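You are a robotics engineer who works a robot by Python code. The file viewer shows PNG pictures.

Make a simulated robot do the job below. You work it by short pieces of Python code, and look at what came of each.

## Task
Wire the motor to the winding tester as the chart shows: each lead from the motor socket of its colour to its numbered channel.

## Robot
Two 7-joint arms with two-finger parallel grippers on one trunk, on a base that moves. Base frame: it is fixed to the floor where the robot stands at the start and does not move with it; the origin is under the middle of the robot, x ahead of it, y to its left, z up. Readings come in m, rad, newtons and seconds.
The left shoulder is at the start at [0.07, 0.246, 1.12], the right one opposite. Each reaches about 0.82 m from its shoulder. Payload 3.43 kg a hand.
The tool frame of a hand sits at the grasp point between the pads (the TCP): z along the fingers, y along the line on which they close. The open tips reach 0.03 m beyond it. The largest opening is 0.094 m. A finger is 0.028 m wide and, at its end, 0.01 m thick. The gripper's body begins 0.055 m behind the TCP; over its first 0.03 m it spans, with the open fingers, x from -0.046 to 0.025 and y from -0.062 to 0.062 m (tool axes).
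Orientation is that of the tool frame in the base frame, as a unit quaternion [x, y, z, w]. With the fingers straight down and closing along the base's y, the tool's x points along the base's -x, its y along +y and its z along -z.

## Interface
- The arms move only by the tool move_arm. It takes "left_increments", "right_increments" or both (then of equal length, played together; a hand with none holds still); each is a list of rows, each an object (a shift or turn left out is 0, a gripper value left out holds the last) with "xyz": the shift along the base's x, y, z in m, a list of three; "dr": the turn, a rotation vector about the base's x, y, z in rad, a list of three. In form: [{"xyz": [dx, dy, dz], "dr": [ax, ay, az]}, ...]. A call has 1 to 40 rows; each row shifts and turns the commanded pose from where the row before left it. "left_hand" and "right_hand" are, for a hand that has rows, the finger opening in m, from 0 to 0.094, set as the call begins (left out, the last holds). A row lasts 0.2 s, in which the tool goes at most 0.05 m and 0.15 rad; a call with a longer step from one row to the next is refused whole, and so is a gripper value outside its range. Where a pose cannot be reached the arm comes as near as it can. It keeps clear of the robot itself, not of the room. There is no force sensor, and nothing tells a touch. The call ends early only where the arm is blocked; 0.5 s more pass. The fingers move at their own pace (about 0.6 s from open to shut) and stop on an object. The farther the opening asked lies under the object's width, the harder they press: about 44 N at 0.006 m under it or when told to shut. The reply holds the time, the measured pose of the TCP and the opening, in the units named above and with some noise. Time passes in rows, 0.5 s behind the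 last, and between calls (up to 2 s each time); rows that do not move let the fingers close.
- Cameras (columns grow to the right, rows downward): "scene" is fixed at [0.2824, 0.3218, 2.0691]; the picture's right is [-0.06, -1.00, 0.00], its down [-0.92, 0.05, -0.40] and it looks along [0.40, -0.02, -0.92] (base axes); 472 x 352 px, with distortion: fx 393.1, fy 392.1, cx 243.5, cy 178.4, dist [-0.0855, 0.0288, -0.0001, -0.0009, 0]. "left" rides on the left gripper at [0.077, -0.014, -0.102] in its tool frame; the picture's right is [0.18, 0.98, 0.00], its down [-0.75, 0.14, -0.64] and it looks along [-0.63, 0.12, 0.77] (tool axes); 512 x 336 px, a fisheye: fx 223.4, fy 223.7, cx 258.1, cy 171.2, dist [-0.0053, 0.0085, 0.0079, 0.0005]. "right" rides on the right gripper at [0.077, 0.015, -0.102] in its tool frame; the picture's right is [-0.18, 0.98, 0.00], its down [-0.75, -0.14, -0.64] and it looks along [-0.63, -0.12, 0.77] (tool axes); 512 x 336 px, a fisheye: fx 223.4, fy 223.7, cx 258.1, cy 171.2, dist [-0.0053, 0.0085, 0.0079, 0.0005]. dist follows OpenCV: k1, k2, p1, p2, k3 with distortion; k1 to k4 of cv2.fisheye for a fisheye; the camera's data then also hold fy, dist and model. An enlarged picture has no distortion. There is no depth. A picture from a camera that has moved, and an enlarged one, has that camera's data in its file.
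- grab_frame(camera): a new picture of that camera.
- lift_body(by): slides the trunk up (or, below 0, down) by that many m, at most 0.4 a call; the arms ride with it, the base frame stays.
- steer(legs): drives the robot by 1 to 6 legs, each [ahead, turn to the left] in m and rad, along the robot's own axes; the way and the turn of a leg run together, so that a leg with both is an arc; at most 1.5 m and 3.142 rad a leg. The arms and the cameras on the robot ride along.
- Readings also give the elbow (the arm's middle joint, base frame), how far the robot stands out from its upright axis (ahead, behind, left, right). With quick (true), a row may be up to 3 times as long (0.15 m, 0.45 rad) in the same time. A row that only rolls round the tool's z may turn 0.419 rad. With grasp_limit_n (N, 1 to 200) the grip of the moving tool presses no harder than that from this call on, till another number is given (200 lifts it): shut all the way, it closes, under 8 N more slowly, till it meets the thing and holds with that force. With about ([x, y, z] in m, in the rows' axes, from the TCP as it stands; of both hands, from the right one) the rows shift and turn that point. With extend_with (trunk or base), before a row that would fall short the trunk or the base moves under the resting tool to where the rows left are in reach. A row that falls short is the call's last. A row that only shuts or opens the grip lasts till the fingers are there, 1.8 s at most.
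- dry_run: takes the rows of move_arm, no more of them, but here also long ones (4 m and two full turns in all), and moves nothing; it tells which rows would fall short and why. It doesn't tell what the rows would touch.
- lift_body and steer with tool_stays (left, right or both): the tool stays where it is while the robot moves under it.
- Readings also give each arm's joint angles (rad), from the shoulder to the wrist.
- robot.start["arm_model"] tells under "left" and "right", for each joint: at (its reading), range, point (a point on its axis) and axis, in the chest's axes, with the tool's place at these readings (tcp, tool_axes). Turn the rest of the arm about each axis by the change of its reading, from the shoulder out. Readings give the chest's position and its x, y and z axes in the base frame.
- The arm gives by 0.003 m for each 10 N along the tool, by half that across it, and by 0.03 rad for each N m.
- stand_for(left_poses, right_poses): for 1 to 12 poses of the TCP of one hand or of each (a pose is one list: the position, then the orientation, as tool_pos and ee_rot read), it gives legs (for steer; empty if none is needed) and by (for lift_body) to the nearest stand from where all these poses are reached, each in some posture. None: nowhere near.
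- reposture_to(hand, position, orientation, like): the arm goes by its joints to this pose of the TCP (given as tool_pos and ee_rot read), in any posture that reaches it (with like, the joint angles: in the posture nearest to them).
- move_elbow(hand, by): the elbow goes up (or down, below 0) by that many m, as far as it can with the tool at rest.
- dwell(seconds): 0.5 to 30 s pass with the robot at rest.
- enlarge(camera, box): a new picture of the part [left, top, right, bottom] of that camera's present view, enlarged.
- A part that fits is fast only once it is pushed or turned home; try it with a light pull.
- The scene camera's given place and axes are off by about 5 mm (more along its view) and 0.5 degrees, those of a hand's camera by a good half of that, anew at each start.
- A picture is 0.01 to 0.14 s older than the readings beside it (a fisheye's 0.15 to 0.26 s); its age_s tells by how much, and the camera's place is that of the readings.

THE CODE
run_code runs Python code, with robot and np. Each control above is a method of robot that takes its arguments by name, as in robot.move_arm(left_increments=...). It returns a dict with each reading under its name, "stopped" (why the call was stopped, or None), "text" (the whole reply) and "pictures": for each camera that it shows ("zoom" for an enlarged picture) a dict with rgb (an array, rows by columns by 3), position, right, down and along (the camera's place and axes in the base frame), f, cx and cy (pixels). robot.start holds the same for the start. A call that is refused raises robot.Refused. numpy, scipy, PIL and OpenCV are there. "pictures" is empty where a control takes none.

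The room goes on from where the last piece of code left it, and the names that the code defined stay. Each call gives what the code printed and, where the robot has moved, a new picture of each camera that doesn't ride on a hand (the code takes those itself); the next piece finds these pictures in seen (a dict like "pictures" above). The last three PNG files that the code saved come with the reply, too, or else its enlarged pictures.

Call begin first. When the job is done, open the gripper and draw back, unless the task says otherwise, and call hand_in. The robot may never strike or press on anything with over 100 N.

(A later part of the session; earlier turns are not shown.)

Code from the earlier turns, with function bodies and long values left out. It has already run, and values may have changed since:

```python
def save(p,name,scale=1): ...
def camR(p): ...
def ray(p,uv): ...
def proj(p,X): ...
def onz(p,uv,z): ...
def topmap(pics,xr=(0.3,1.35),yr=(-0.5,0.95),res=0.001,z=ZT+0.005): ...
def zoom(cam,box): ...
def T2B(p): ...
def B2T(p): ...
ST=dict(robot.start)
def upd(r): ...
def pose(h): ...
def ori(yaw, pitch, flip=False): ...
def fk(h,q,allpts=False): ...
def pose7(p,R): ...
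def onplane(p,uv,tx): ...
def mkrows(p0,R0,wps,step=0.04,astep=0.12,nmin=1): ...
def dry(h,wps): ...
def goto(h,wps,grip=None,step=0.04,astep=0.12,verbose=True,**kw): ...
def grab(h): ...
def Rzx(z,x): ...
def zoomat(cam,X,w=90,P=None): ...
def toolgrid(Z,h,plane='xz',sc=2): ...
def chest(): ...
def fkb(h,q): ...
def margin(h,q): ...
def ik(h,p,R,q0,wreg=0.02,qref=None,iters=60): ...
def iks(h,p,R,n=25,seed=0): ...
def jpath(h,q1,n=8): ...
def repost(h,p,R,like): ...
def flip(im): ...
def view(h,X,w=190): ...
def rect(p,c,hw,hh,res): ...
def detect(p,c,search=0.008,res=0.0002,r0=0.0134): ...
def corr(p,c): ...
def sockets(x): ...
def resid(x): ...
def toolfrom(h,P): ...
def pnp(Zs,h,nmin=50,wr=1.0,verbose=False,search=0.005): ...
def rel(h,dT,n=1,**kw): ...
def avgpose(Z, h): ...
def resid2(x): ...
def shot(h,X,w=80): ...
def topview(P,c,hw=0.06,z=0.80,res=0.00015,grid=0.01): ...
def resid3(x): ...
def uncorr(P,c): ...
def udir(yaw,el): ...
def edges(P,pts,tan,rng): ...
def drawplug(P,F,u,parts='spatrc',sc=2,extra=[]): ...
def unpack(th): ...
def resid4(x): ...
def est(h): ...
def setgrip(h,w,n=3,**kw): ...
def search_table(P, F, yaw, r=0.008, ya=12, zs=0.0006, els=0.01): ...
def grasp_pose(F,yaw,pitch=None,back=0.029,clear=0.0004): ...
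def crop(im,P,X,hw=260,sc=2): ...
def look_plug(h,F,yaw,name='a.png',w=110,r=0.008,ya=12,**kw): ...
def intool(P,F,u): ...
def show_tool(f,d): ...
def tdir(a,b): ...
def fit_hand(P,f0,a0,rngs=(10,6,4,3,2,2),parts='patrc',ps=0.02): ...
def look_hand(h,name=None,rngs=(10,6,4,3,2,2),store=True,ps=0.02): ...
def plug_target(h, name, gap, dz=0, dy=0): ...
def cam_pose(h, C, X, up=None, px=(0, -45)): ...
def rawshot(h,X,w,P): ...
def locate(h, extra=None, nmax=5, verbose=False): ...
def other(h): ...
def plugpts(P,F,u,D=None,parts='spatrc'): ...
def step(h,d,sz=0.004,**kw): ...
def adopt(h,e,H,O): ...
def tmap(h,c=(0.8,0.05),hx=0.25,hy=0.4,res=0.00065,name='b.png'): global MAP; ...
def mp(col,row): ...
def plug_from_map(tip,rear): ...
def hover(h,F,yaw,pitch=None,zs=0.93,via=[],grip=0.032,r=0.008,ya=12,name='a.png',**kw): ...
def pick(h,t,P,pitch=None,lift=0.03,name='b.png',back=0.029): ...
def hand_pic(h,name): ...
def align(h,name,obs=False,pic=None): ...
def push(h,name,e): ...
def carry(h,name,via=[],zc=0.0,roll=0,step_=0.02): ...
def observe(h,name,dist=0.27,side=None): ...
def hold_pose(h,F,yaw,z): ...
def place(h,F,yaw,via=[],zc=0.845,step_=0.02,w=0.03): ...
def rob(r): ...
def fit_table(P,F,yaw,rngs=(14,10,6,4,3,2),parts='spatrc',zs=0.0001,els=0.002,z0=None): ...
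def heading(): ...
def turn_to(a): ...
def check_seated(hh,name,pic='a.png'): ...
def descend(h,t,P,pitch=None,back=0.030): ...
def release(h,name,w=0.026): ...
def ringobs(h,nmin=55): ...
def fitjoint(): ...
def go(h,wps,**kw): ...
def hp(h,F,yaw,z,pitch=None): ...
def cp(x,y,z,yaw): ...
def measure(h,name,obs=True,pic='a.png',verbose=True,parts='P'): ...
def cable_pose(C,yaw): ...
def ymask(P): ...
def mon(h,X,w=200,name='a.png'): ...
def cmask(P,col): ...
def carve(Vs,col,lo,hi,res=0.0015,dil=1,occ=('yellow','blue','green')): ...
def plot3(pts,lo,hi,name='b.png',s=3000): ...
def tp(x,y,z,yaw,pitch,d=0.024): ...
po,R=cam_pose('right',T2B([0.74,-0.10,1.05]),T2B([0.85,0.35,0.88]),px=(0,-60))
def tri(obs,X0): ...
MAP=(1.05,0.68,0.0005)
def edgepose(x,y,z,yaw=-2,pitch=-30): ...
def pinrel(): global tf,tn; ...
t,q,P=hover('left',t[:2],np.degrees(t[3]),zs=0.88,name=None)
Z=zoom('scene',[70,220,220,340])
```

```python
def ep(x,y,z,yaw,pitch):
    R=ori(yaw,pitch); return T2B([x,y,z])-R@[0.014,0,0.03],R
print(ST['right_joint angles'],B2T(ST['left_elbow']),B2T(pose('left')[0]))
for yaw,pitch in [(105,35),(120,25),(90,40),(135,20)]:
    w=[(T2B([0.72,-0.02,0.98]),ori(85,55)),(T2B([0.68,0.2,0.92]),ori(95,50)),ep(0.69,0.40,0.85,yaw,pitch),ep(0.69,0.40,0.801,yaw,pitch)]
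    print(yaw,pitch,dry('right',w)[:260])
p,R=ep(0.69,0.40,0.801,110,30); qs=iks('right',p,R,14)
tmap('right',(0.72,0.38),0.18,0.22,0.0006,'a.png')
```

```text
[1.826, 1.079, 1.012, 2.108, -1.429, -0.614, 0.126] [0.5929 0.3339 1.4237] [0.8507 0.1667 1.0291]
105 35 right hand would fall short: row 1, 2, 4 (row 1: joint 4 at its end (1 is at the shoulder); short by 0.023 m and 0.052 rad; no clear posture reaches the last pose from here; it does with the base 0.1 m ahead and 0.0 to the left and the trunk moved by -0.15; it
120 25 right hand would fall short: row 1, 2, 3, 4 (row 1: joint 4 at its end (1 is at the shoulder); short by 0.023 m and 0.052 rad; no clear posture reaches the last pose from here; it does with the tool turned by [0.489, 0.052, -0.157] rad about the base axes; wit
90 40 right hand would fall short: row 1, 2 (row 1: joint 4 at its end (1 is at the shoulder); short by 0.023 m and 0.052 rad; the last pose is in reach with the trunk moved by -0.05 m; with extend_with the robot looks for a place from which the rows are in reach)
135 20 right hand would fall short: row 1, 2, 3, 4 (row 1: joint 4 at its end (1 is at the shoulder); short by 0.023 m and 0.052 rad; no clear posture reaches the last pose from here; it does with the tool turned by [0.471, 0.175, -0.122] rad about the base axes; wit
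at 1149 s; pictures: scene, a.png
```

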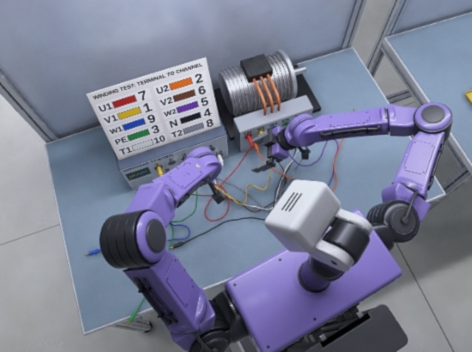

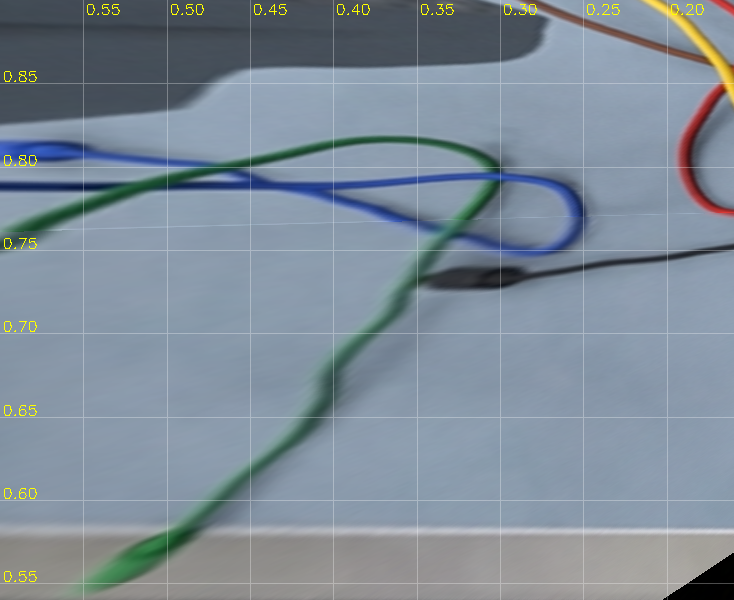

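```python
go('right',[(T2B([0.77,0.04,0.95]),ori(85,55))]); print(ST['right_joint angles'])
r=turn_to(22)
for yaw,pitch in [(135,25),(120,25),(110,35)]:
    w=[(T2B([0.72,0.16,0.93]),ori(95,45)),ep(0.70,0.37,0.85,yaw,pitch),ep(0.70,0.375,0.801,yaw,pitch)]
    print(yaw,pitch,dry('right',w)[:300])
```

```text
[1.637, 1.056, 1.038, 2.314, -1.663, -0.288, -0.094]
heading 21.8 None [0.39   0.0317 0.    ] [ 2.43 -0.02  0.81  1.79 -0.82 -0.77  1.2 ] [ 1.61  1.52  0.98  2.51 -1.8  -0.34 -0.08]
135 25 right hand would fall short: row 2, 3 (row 2: the arm would meet the other arm; short by 0.166 m and 0.593 rad; the last pose is in reach with the trunk moved by 0.05 m; with extend_with the robot looks for a place from which the rows are in reach)
120 25 right hand would fall short: row 2, 3 (row 2: the arm would meet the other arm; short by 0.165 m and 0.419 rad; no clear posture reaches the last pose from here; it does with the base 0.2 m ahead and 0.0 to the left; it does with the tool turned by [0.349, -0.314, -0.227] rad about the base axes; wi
110 35 right hand would fall short: row 2, 3 (row 2: the arm would meet the other arm; short by 0.148 m and 0.227 rad; the last pose is in reach with the trunk moved by -0.55 m; with extend_with the robot looks for a place from which the rows are in reach)
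at 1154 s; pictures: scene
```

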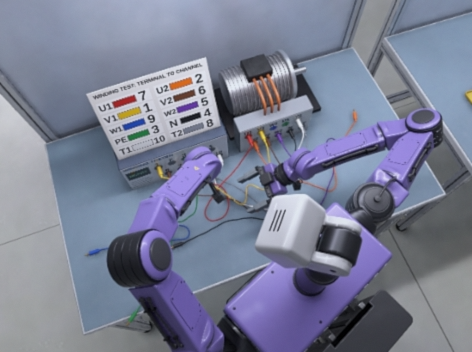

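```python
print(B2T(ST['right_elbow']),B2T(ST['chest position']))
for x1 in (0.70,0.66):
  for yaw,pitch in [(115,45),(105,50),(125,40)]:
    w=[(T2B([0.74,0.14,0.90]),ori(85,52)),(T2B([x1,0.27,0.86]),ori(92,52)),ep(0.68,0.39,0.83,yaw,pitch),ep(0.68,0.395,0.801,yaw,pitch)]
    print(x1,yaw,pitch,dry('right',w)[:200])
```

```text
[ 0.688  -0.4246  1.1743] [0.3891 0.032  1.1883]
0.7 115 45 every row is in reach
0.7 105 50 every row is in reach
0.7 125 40 every row is in reach
0.66 115 45 every row is in reach
0.66 105 50 every row is in reach
0.66 125 40 every row is in reach
at 1154 s; pictures: scene
```

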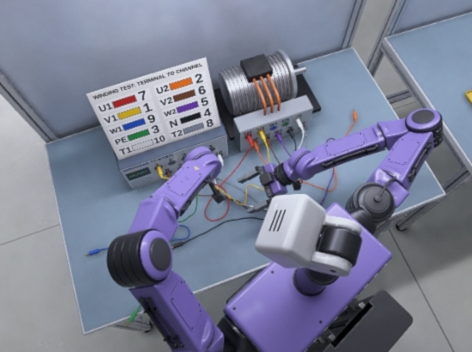

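```python
w=[(T2B([0.72,0.14,0.90]),ori(85,52)),(T2B([0.65,0.28,0.87]),ori(95,50)),ep(0.645,0.405,0.835,125,40)]
print(dry('right',w+[ep(0.645,0.42,0.801,125,40)])[:200])
go('right',w,grip=0.04)
tmap('right',(0.66,0.43),0.13,0.15,0.0004,'a.png'); print(MAP,ST['right_joint angles'])
save(grab('right')['rgb'][::-1,::-1],'b.png',2)
```

```text
every row is in reach
(0.79, 0.58, 0.0004) [1.265, -0.073, 1.381, 1.33, -1.288, -0.819, -0.309]
at 1159 s; pictures: scene, a.png, b.png
```

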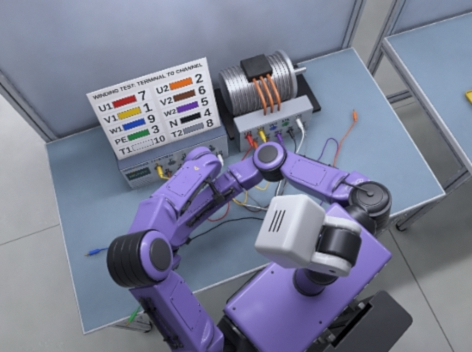

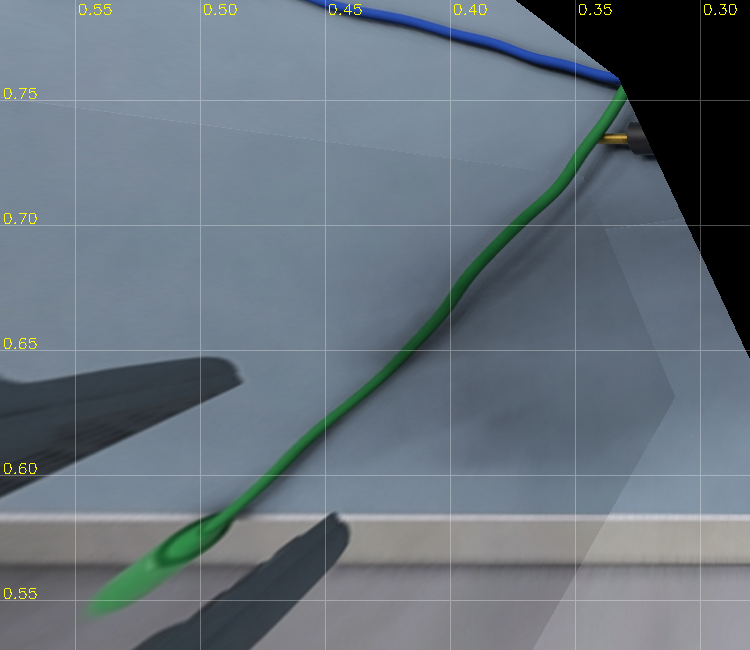

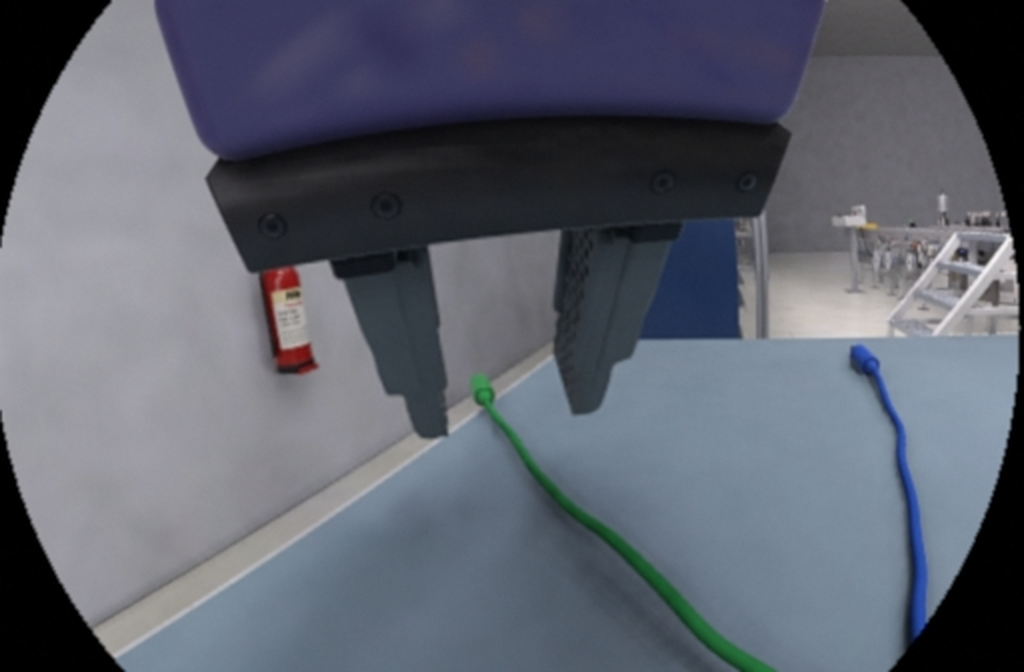

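```python
for pitch in (22,28,34,40):
    w=[ep(0.638,0.428,0.83,128,pitch),ep(0.638,0.428,0.8006,128,pitch)]; w2=[ep(0.67,0.425,0.806,120,pitch),ep(0.715,0.43,0.806,110,pitch)]
    d=dry('right',w+w2); print(pitch,d[:160])
    if 'every row' in d: break
go('right',w,step=0.01,grip=0.03)
print(setgrip('right',0,n=7,grasp_limit_n=15))
save(grab('right')['rgb'][::-1,::-1],'a.png',2)
```

```text
22 right hand would fall short: row 1, 2 (row 1: the arm would meet the robot's body; short by 0.005 m and 0.052 rad; no clear posture reaches the last pose from h
28 every row is in reach
0.0027
at 1165 s; pictures: scene, a.png
```

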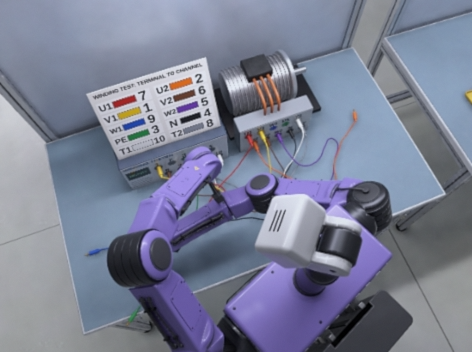

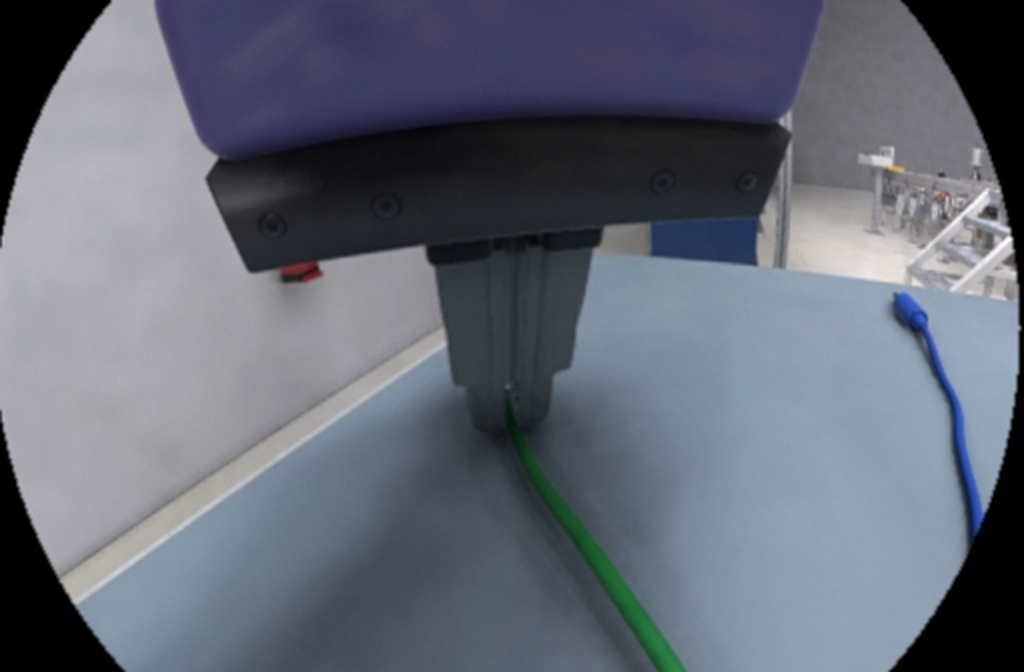

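```python
go('right',[ep(0.665,0.40,0.804,126,28),ep(0.69,0.43,0.804,108,30)],step=0.008,astep=0.06)
Z=zoom('scene',[70,220,220,340]); save(Z['rgb'],'c.png',2)
save(grab('right')['rgb'][::-1,::-1],'a.png',2)
save(grab('left')['rgb'][::-1,::-1],'b.png',2)
```

```text
at 1168 s; pictures: scene, c.png, a.png, b.png
```

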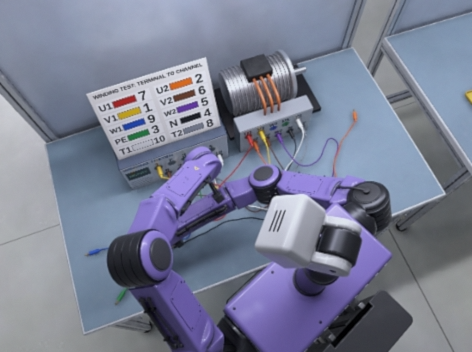

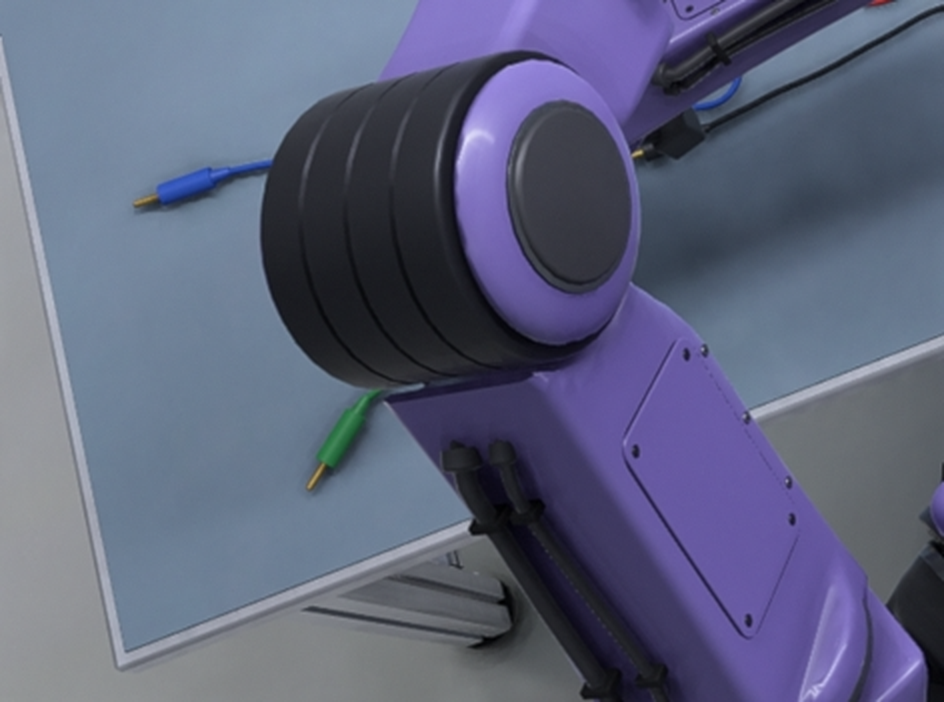

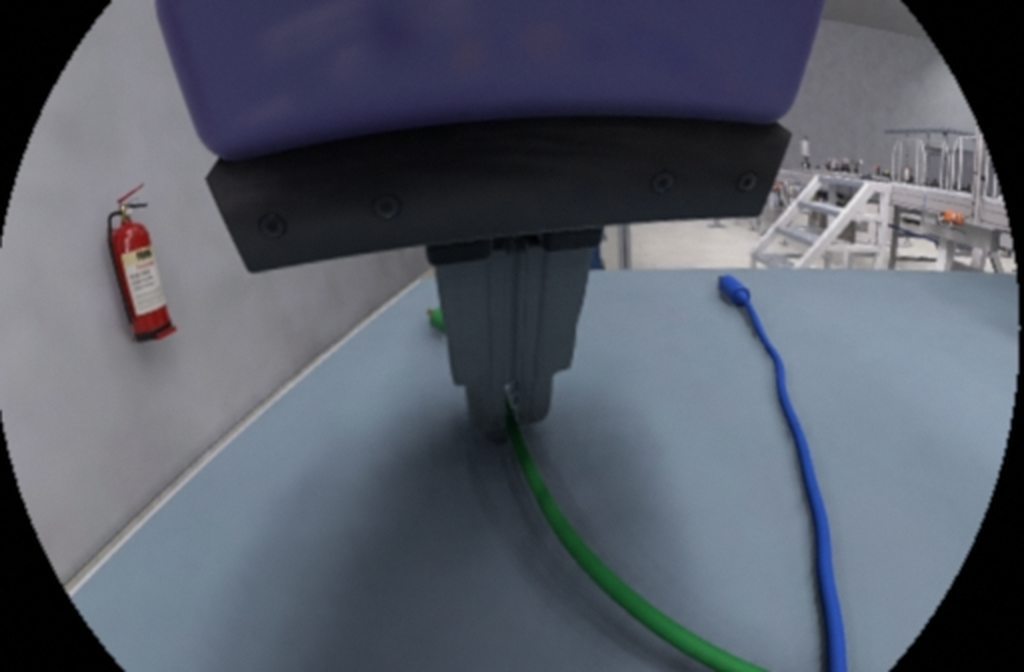

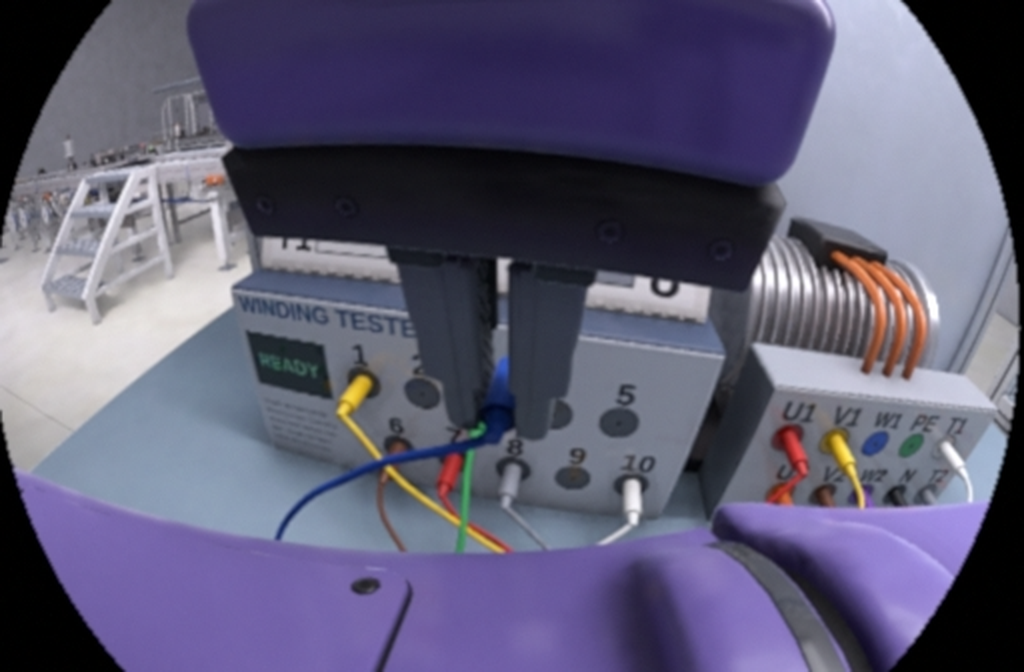

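```python
w=[hp('left',(0.89,0.16),0,1.08,pitch=25),hp('left',(0.89,0.12),0,1.15,pitch=30)]
print(dry('left',w)[:300]); go('left',w,step=0.012); print(ST['left_joint angles'])
Z=zoom('scene',[110,160,260,280]); save(Z['rgb'],'c.png',2)
save(grab('right')['rgb'][::-1,::-1],'a.png',2)
save(grab('left')['rgb'][::-1,::-1],'b.png',2)
```

```text
every row is in reach
[2.646, 0.003, 0.988, 1.7, -0.641, -0.979, 1.23]
at 1173 s; pictures: scene, c.png, a.png, b.png
```

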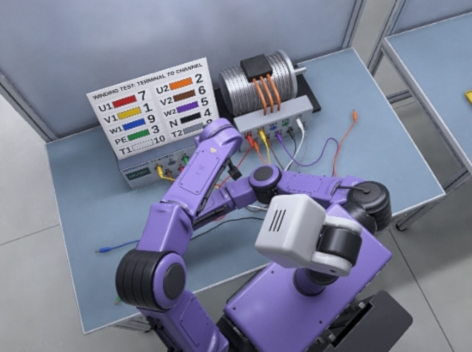

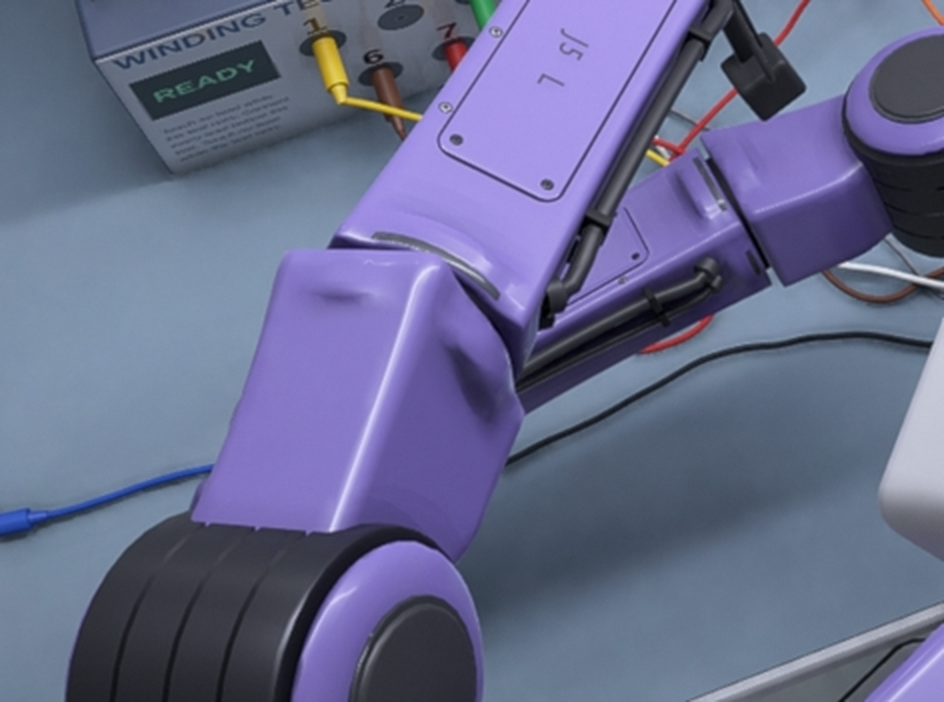

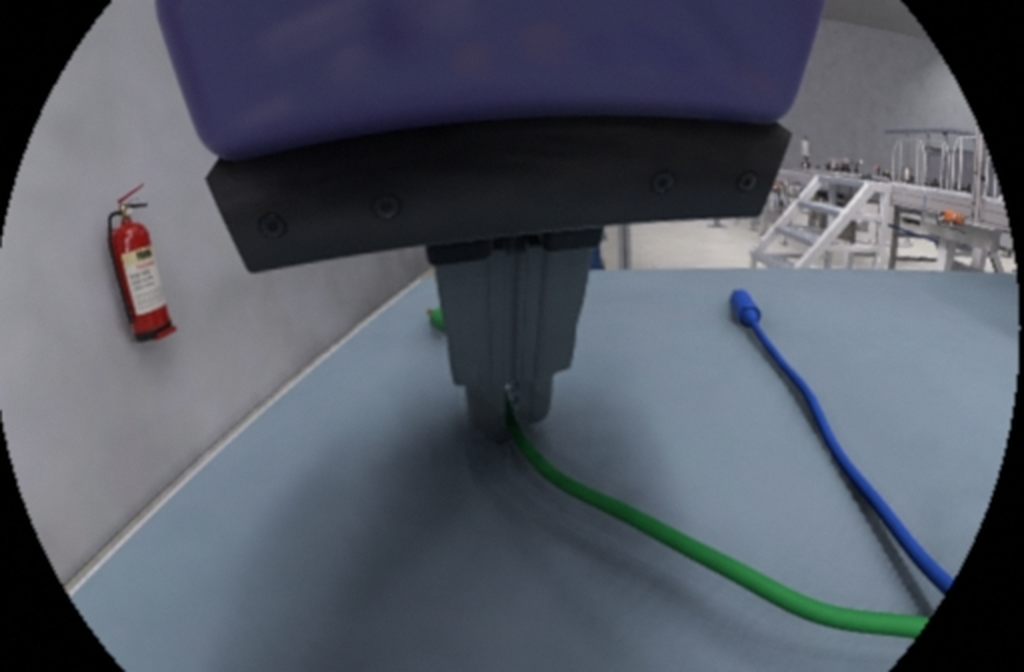

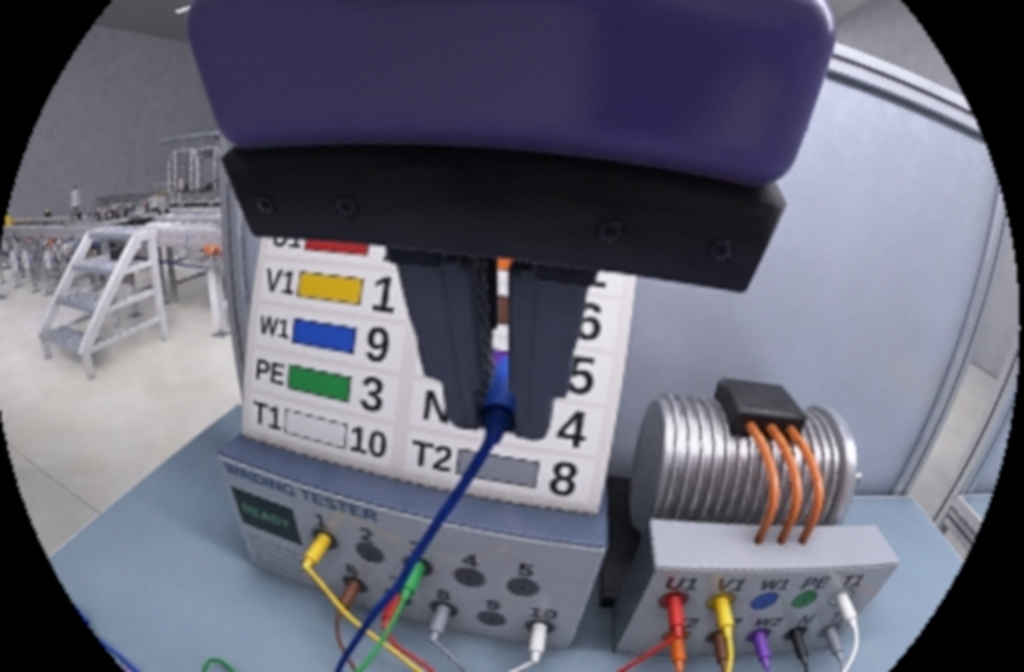

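```python
go('right',[ep(0.69,0.43,0.8015,108,30)],step=0.004)
setgrip('right',0.014,n=4,grasp_limit_n=200); upd(robot.dwell(seconds=1))
save(grab('right')['rgb'][::-1,::-1],'a.png',2)
go('right',[ep(0.685,0.42,0.84,108,33)],step=0.012)
go('right',[(T2B([0.65,0.28,0.88]),ori(95,48)),(T2B([0.69,0.14,0.92]),ori(80,52))],step=0.025)
setgrip('right',0.094)
save(grab('right')['rgb'][::-1,::-1],'b.png',2)
mon('right',[0.78,0.35,0.85],200,'c.png')
```

```text
at 1184 s; pictures: scene, a.png, b.png, c.png
```

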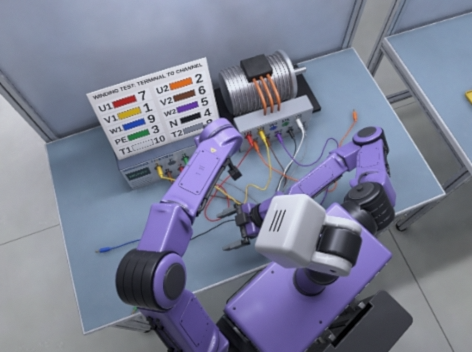

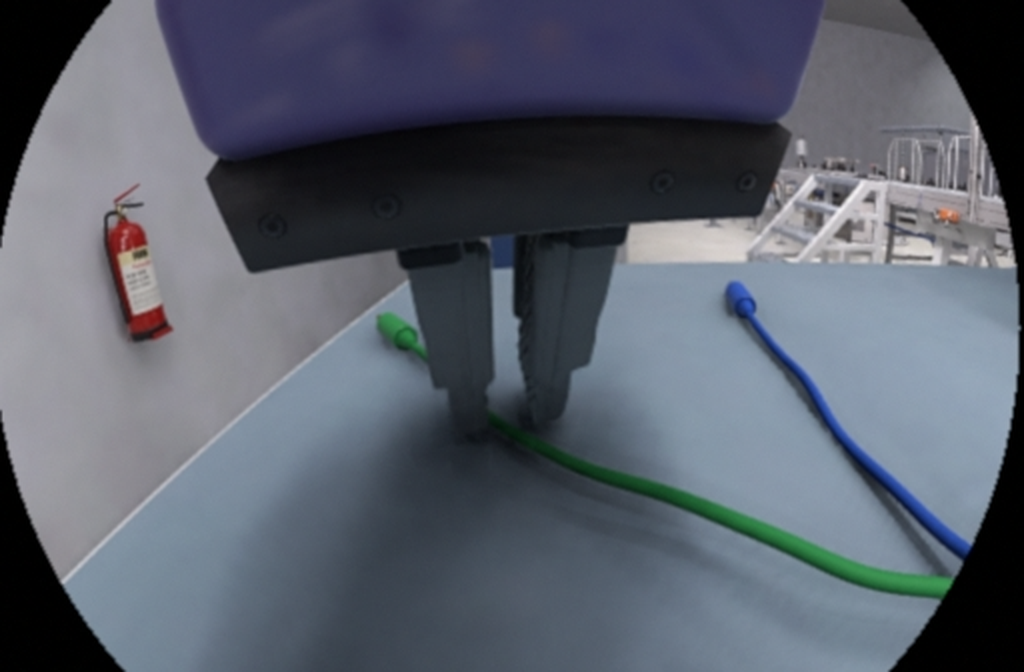

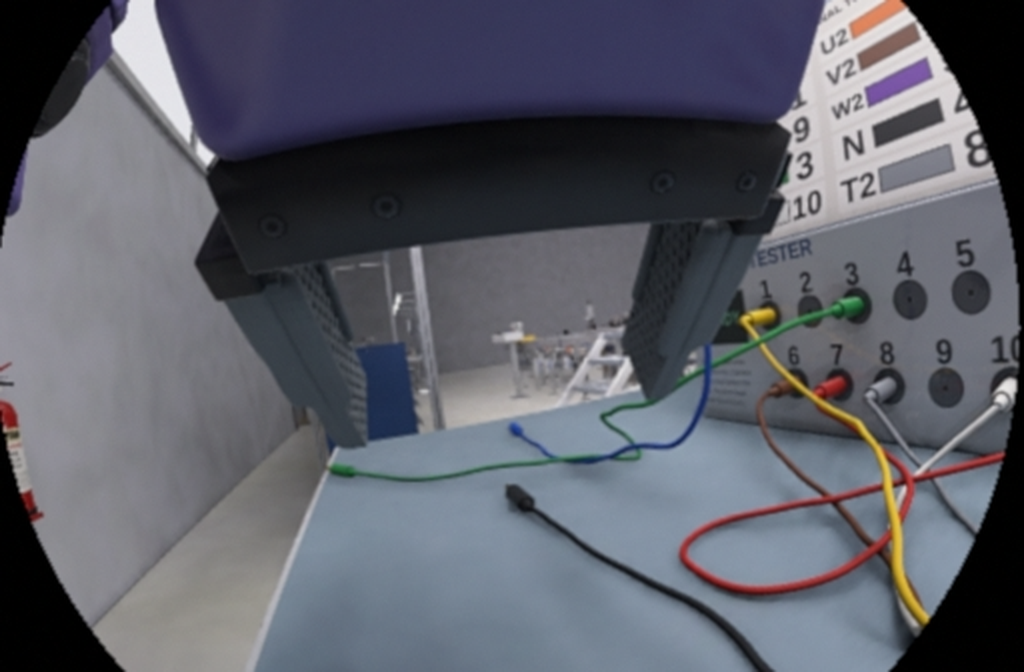

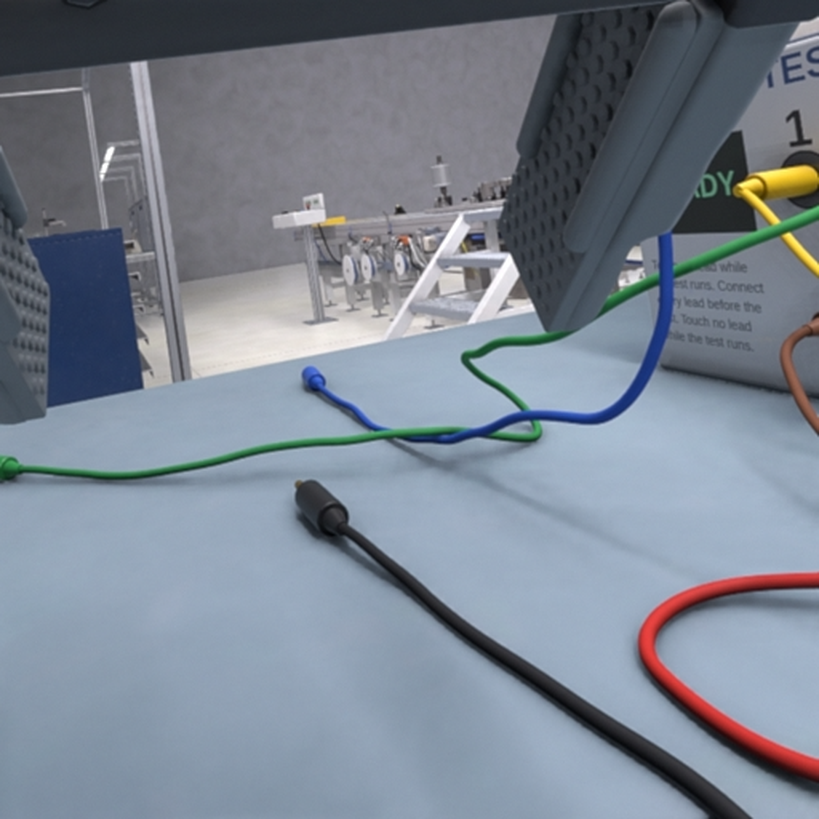

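```python
go('right',[(T2B([0.72,0.09,0.95]),ori(80,52))])
r=turn_to(6)
po,R=cam_pose('right',T2B([0.74,-0.10,1.03]),T2B([0.78,0.35,0.82]),px=(0,-70)); go('right',[(po,R)]); print(ST['right_joint angles'])
mon('right',[0.72,0.38,0.80],150,'c.png')
```

```text
Traceback (most recent call last):
  File "code168", line 1, in <module>
    go('right',[(T2B([0.72,0.09,0.95]),ori(80,52))])
    ~~^^^^^^^^^^^^^^^^^^^^^^^^^^^^^^^^^^^^^^^^^^^^^^
  File "code69", line 5, in go
    if 'every row' not in d: raise RuntimeError(d)
                             ^^^^^^^^^^^^^^^^^^^^^
RuntimeError: right hand would fall short: row 1 (row 1: joint 4 at its end (1 is at the shoulder); short by 0.066 m and 0.0 rad; the last pose is in reach with the trunk moved by 0.05 m; with extend_with the robot looks for a place from which the rows are in reach)
at 1184 s; pictures: scene
```

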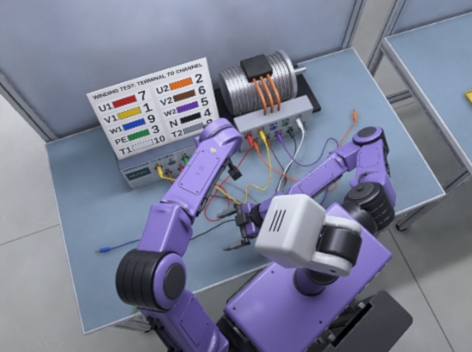

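```python
r=turn_to(5)
po,R=cam_pose('right',T2B([0.76,-0.10,1.03]),T2B([0.78,0.35,0.82]),px=(0,-70)); go('right',[(T2B([0.74,0.10,0.96]),ori(85,50)),(po,R)]); print(ST['right_joint angles'])
mon('right',[0.72,0.38,0.80],150,'c.png')
```

```text
heading 5.1 None [0.3872 0.0324 0.    ] [ 2.84  0.24  0.76  1.99 -0.68 -0.95  1.37] [ 0.88  0.64  1.61  2.3  -2.32 -0.92  0.68]
[1.332, 1.025, 1.682, 2.276, -1.199, -0.998, -0.072]
at 1189 s; pictures: scene, c.png
```

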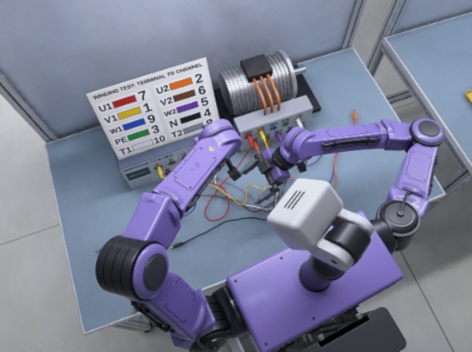

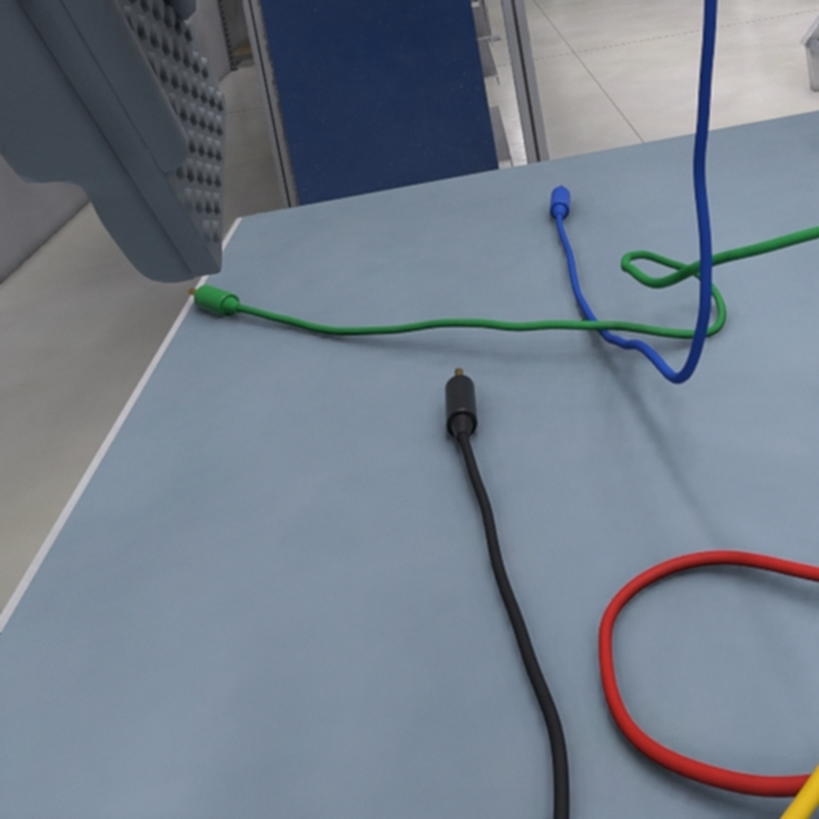

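```python
po,R=cam_pose('right',T2B([0.76,-0.19,1.0]),T2B([0.78,0.35,0.82]),px=(0,-70)); go('right',[(po,R)])
go('left',[hp('left',(0.89,0.08),0,1.05,pitch=24)],step=0.012)
mon('right',[0.74,0.35,0.82],130,'a.png')
go('left',[hp('left',(0.90,0.09),0,0.96)],step=0.012)
mon('right',[0.74,0.35,0.82],130,'b.png'); save(grab('left')['rgb'][::-1,::-1],'c.png',2)
```

```text
at 1197 s; pictures: scene, a.png, b.png, c.png
```

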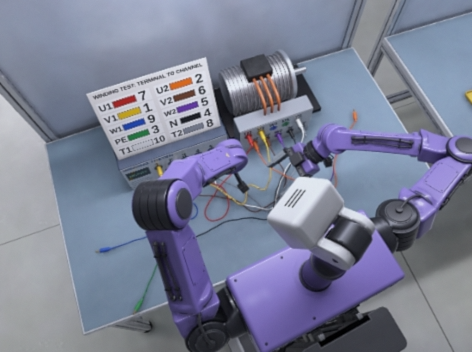

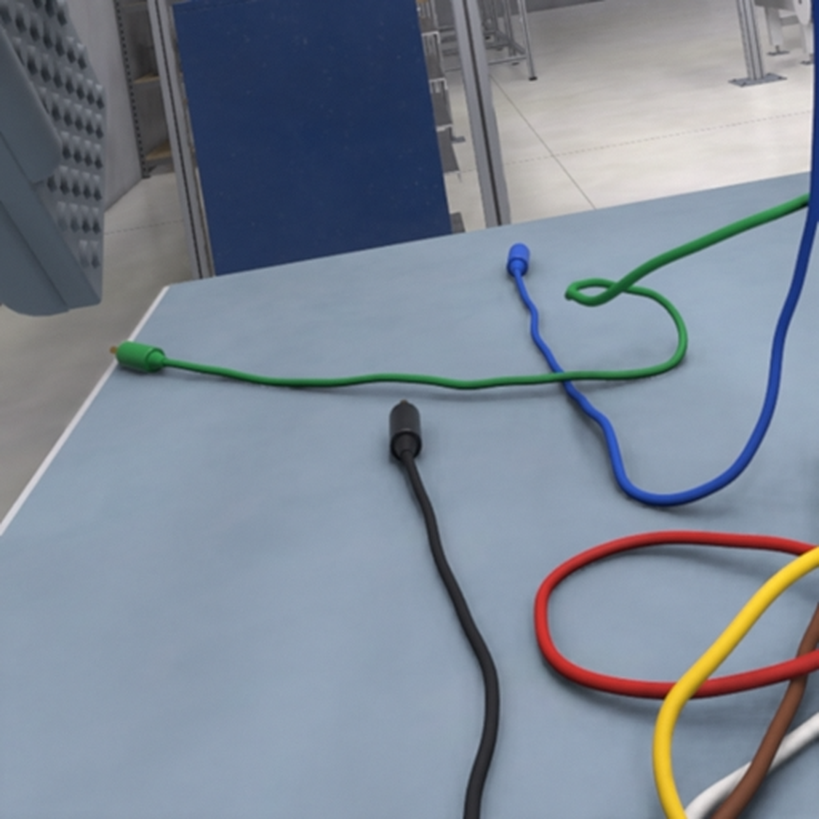

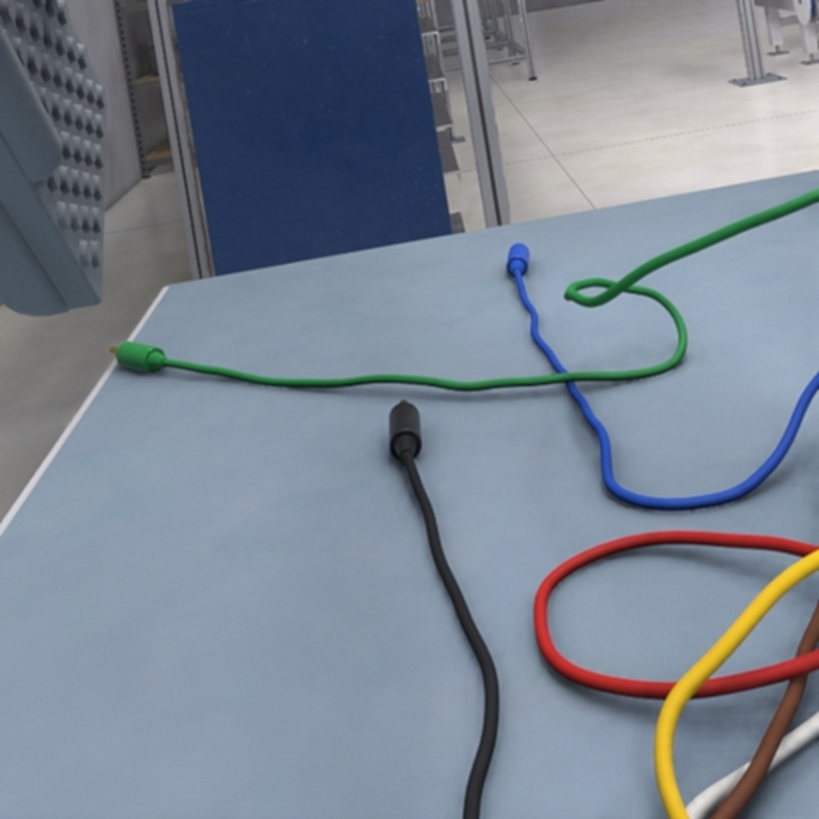

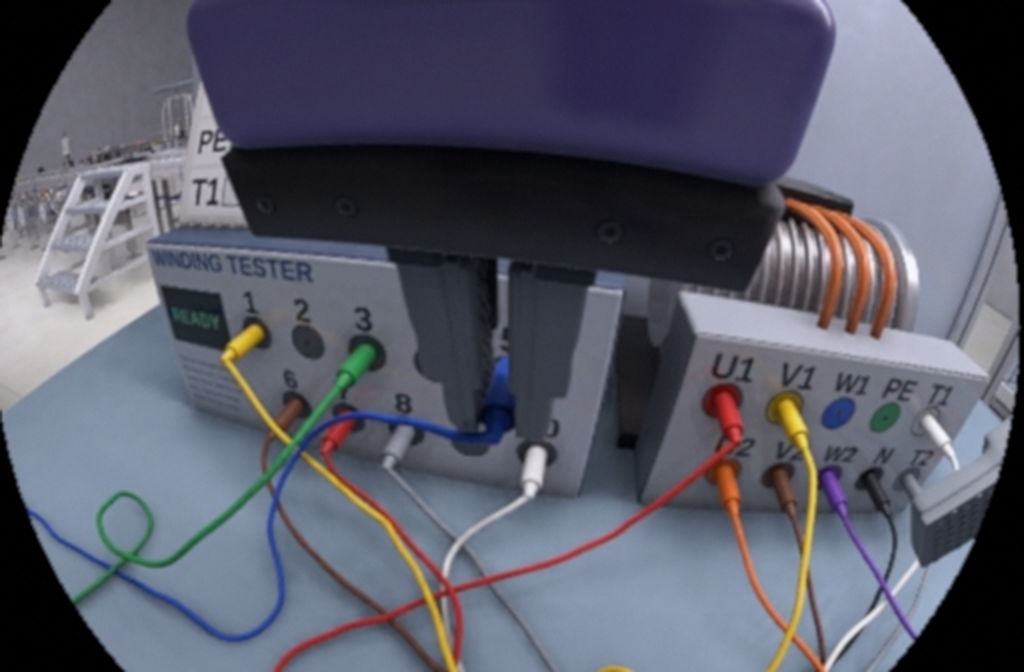

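```python
observe('right','9')
carry('left','9',via=[hp('left',(0.915,0.12),0,0.91)],step_=0.012)
e=align('left','9',True,'a.png'); save(grab('left')['rgb'][::-1,::-1],'b.png',2)
```

```text
observer: tip-socket mm [-19.6  -0.5  -0.3] yaw,el [ 0.1 -0.4] inl 1.00 score 0.130
own [-20.6  -0.5  -0.3] observer [-19.6  -0.5  -0.3]
start [-19.6  -0.5  -0.3] rings 5
 aligned [-3.9  0.   0.1] rings 5
   observer: tip-socket mm [-3.8  0.   0.1] yaw,el [ 0.1 -0.3] inl 1.00 score 0.122
own [-3.9  0.   0.1] observer [-3.8  0.   0.1]
at 1204 s; pictures: scene, a.png, b.png
```

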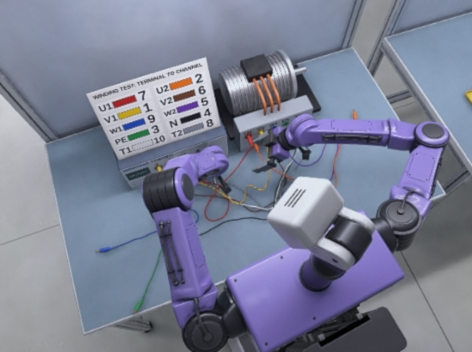

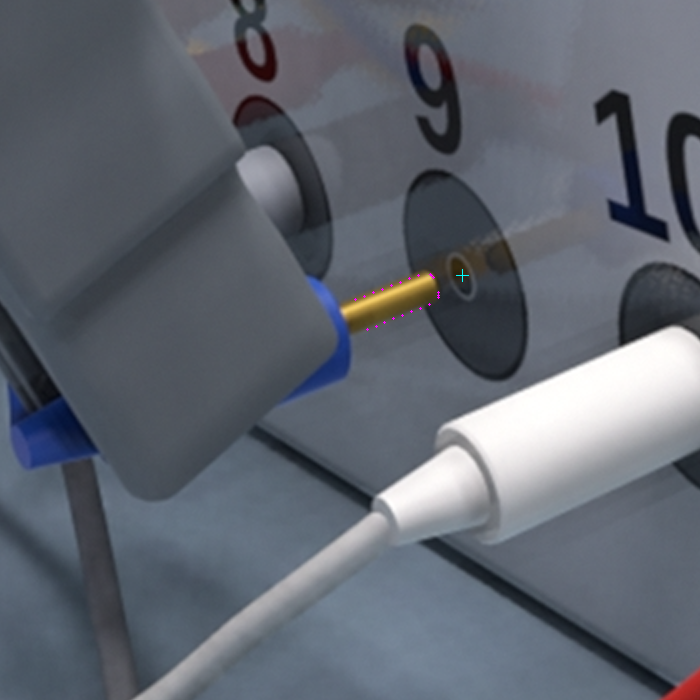

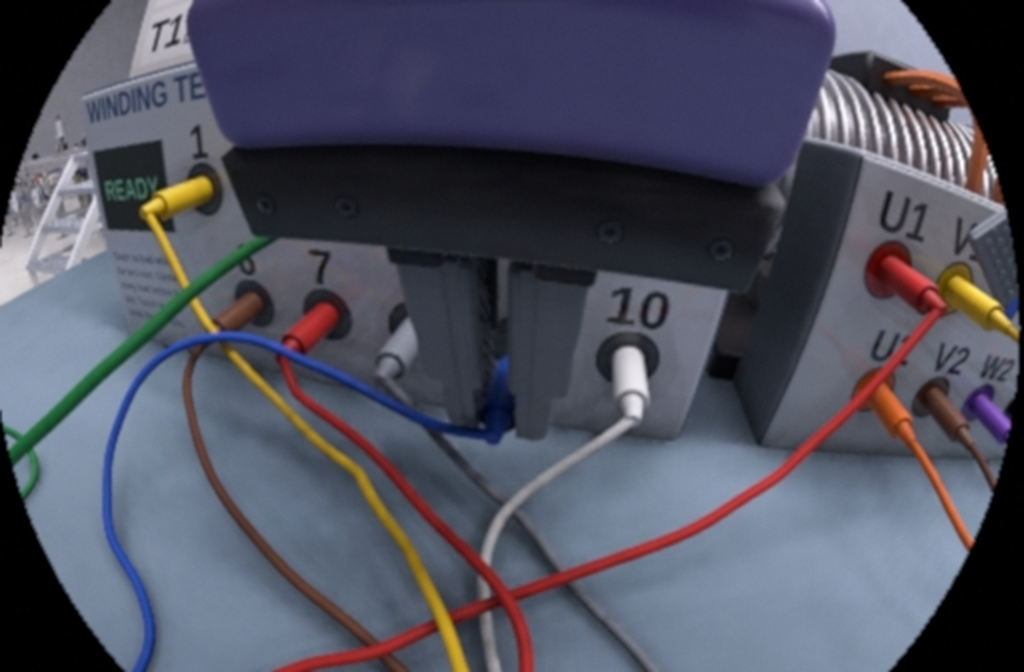

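```python
push('left','9',e); release('left','9'); check_seated('right','9','c.png')
go('left',[(T2B([0.87,0.125,1.0]),pose('left')[1]),(T2B([0.76,0.38,1.0]),ori(70,4))],grip=0.094)
tmap('left',(0.76,0.38),0.21,0.25,0.0005,'a.png'); print(MAP,ST['left_joint angles'])
```

```text
depths [np.float64(4.0), np.float64(7.8), np.float64(10.9), np.float64(11.7), np.float64(15.8), np.float64(16.2)] lag 5.1 lat [ 0.1 -0.3]
eased [16.1  0.1 -0.3]
9 seated (left): gap -0.6 mm angles [-0.1  0.6] inl 0.94
9 seated (right): gap -0.4 mm angles [-0.9  0.3] inl 0.91
(0.97, 0.63, 0.0005) [2.848, 0.452, -0.028, 2.231, -0.581, -0.813, 1.819]
at 1221 s; pictures: scene, c.png, a.png
```

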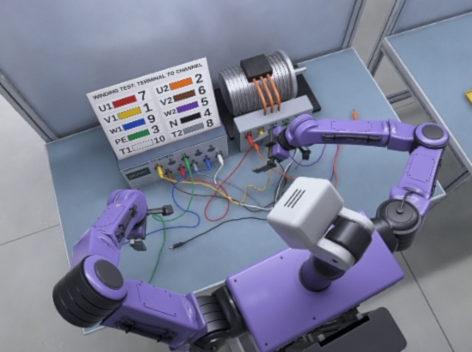

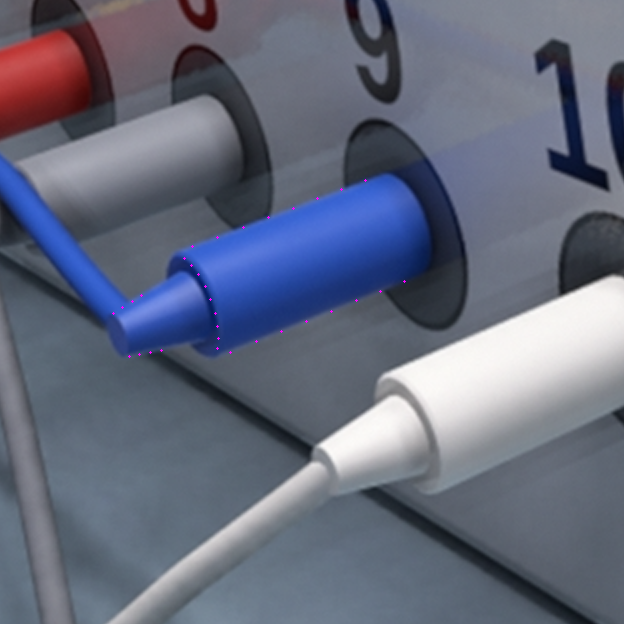

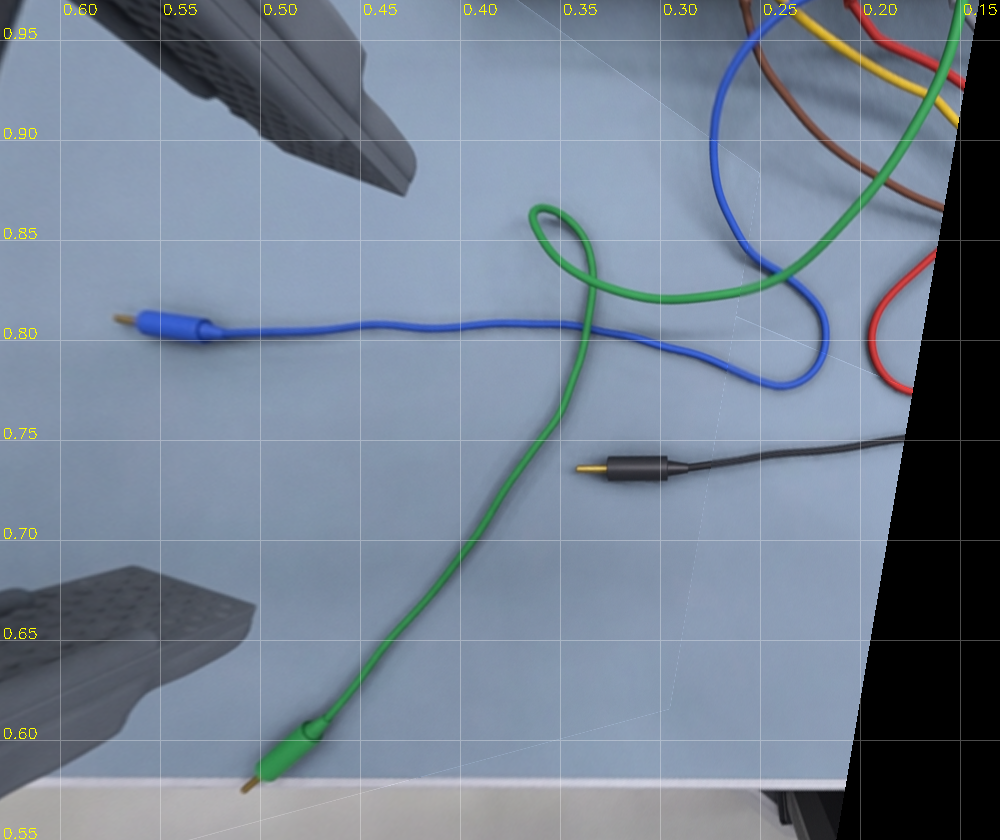

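```python
MAPG=MAP
F,yaw=plug_from_map((577,468),(668,468)); print(F,yaw)
t,q,P=hover('left',F,yaw,zs=0.93,grip=0.028); print(ST['left_joint angles'])
```

```text
[0.736  0.3255] 90.0
plug [0.7338 0.3254 0.8065] yaw 90.5 el 0.0 inl 0.98
[2.368, -0.312, 0.15, 2.203, -0.789, -0.372, 2.761]
at 1224 s; pictures: scene, a.png
```

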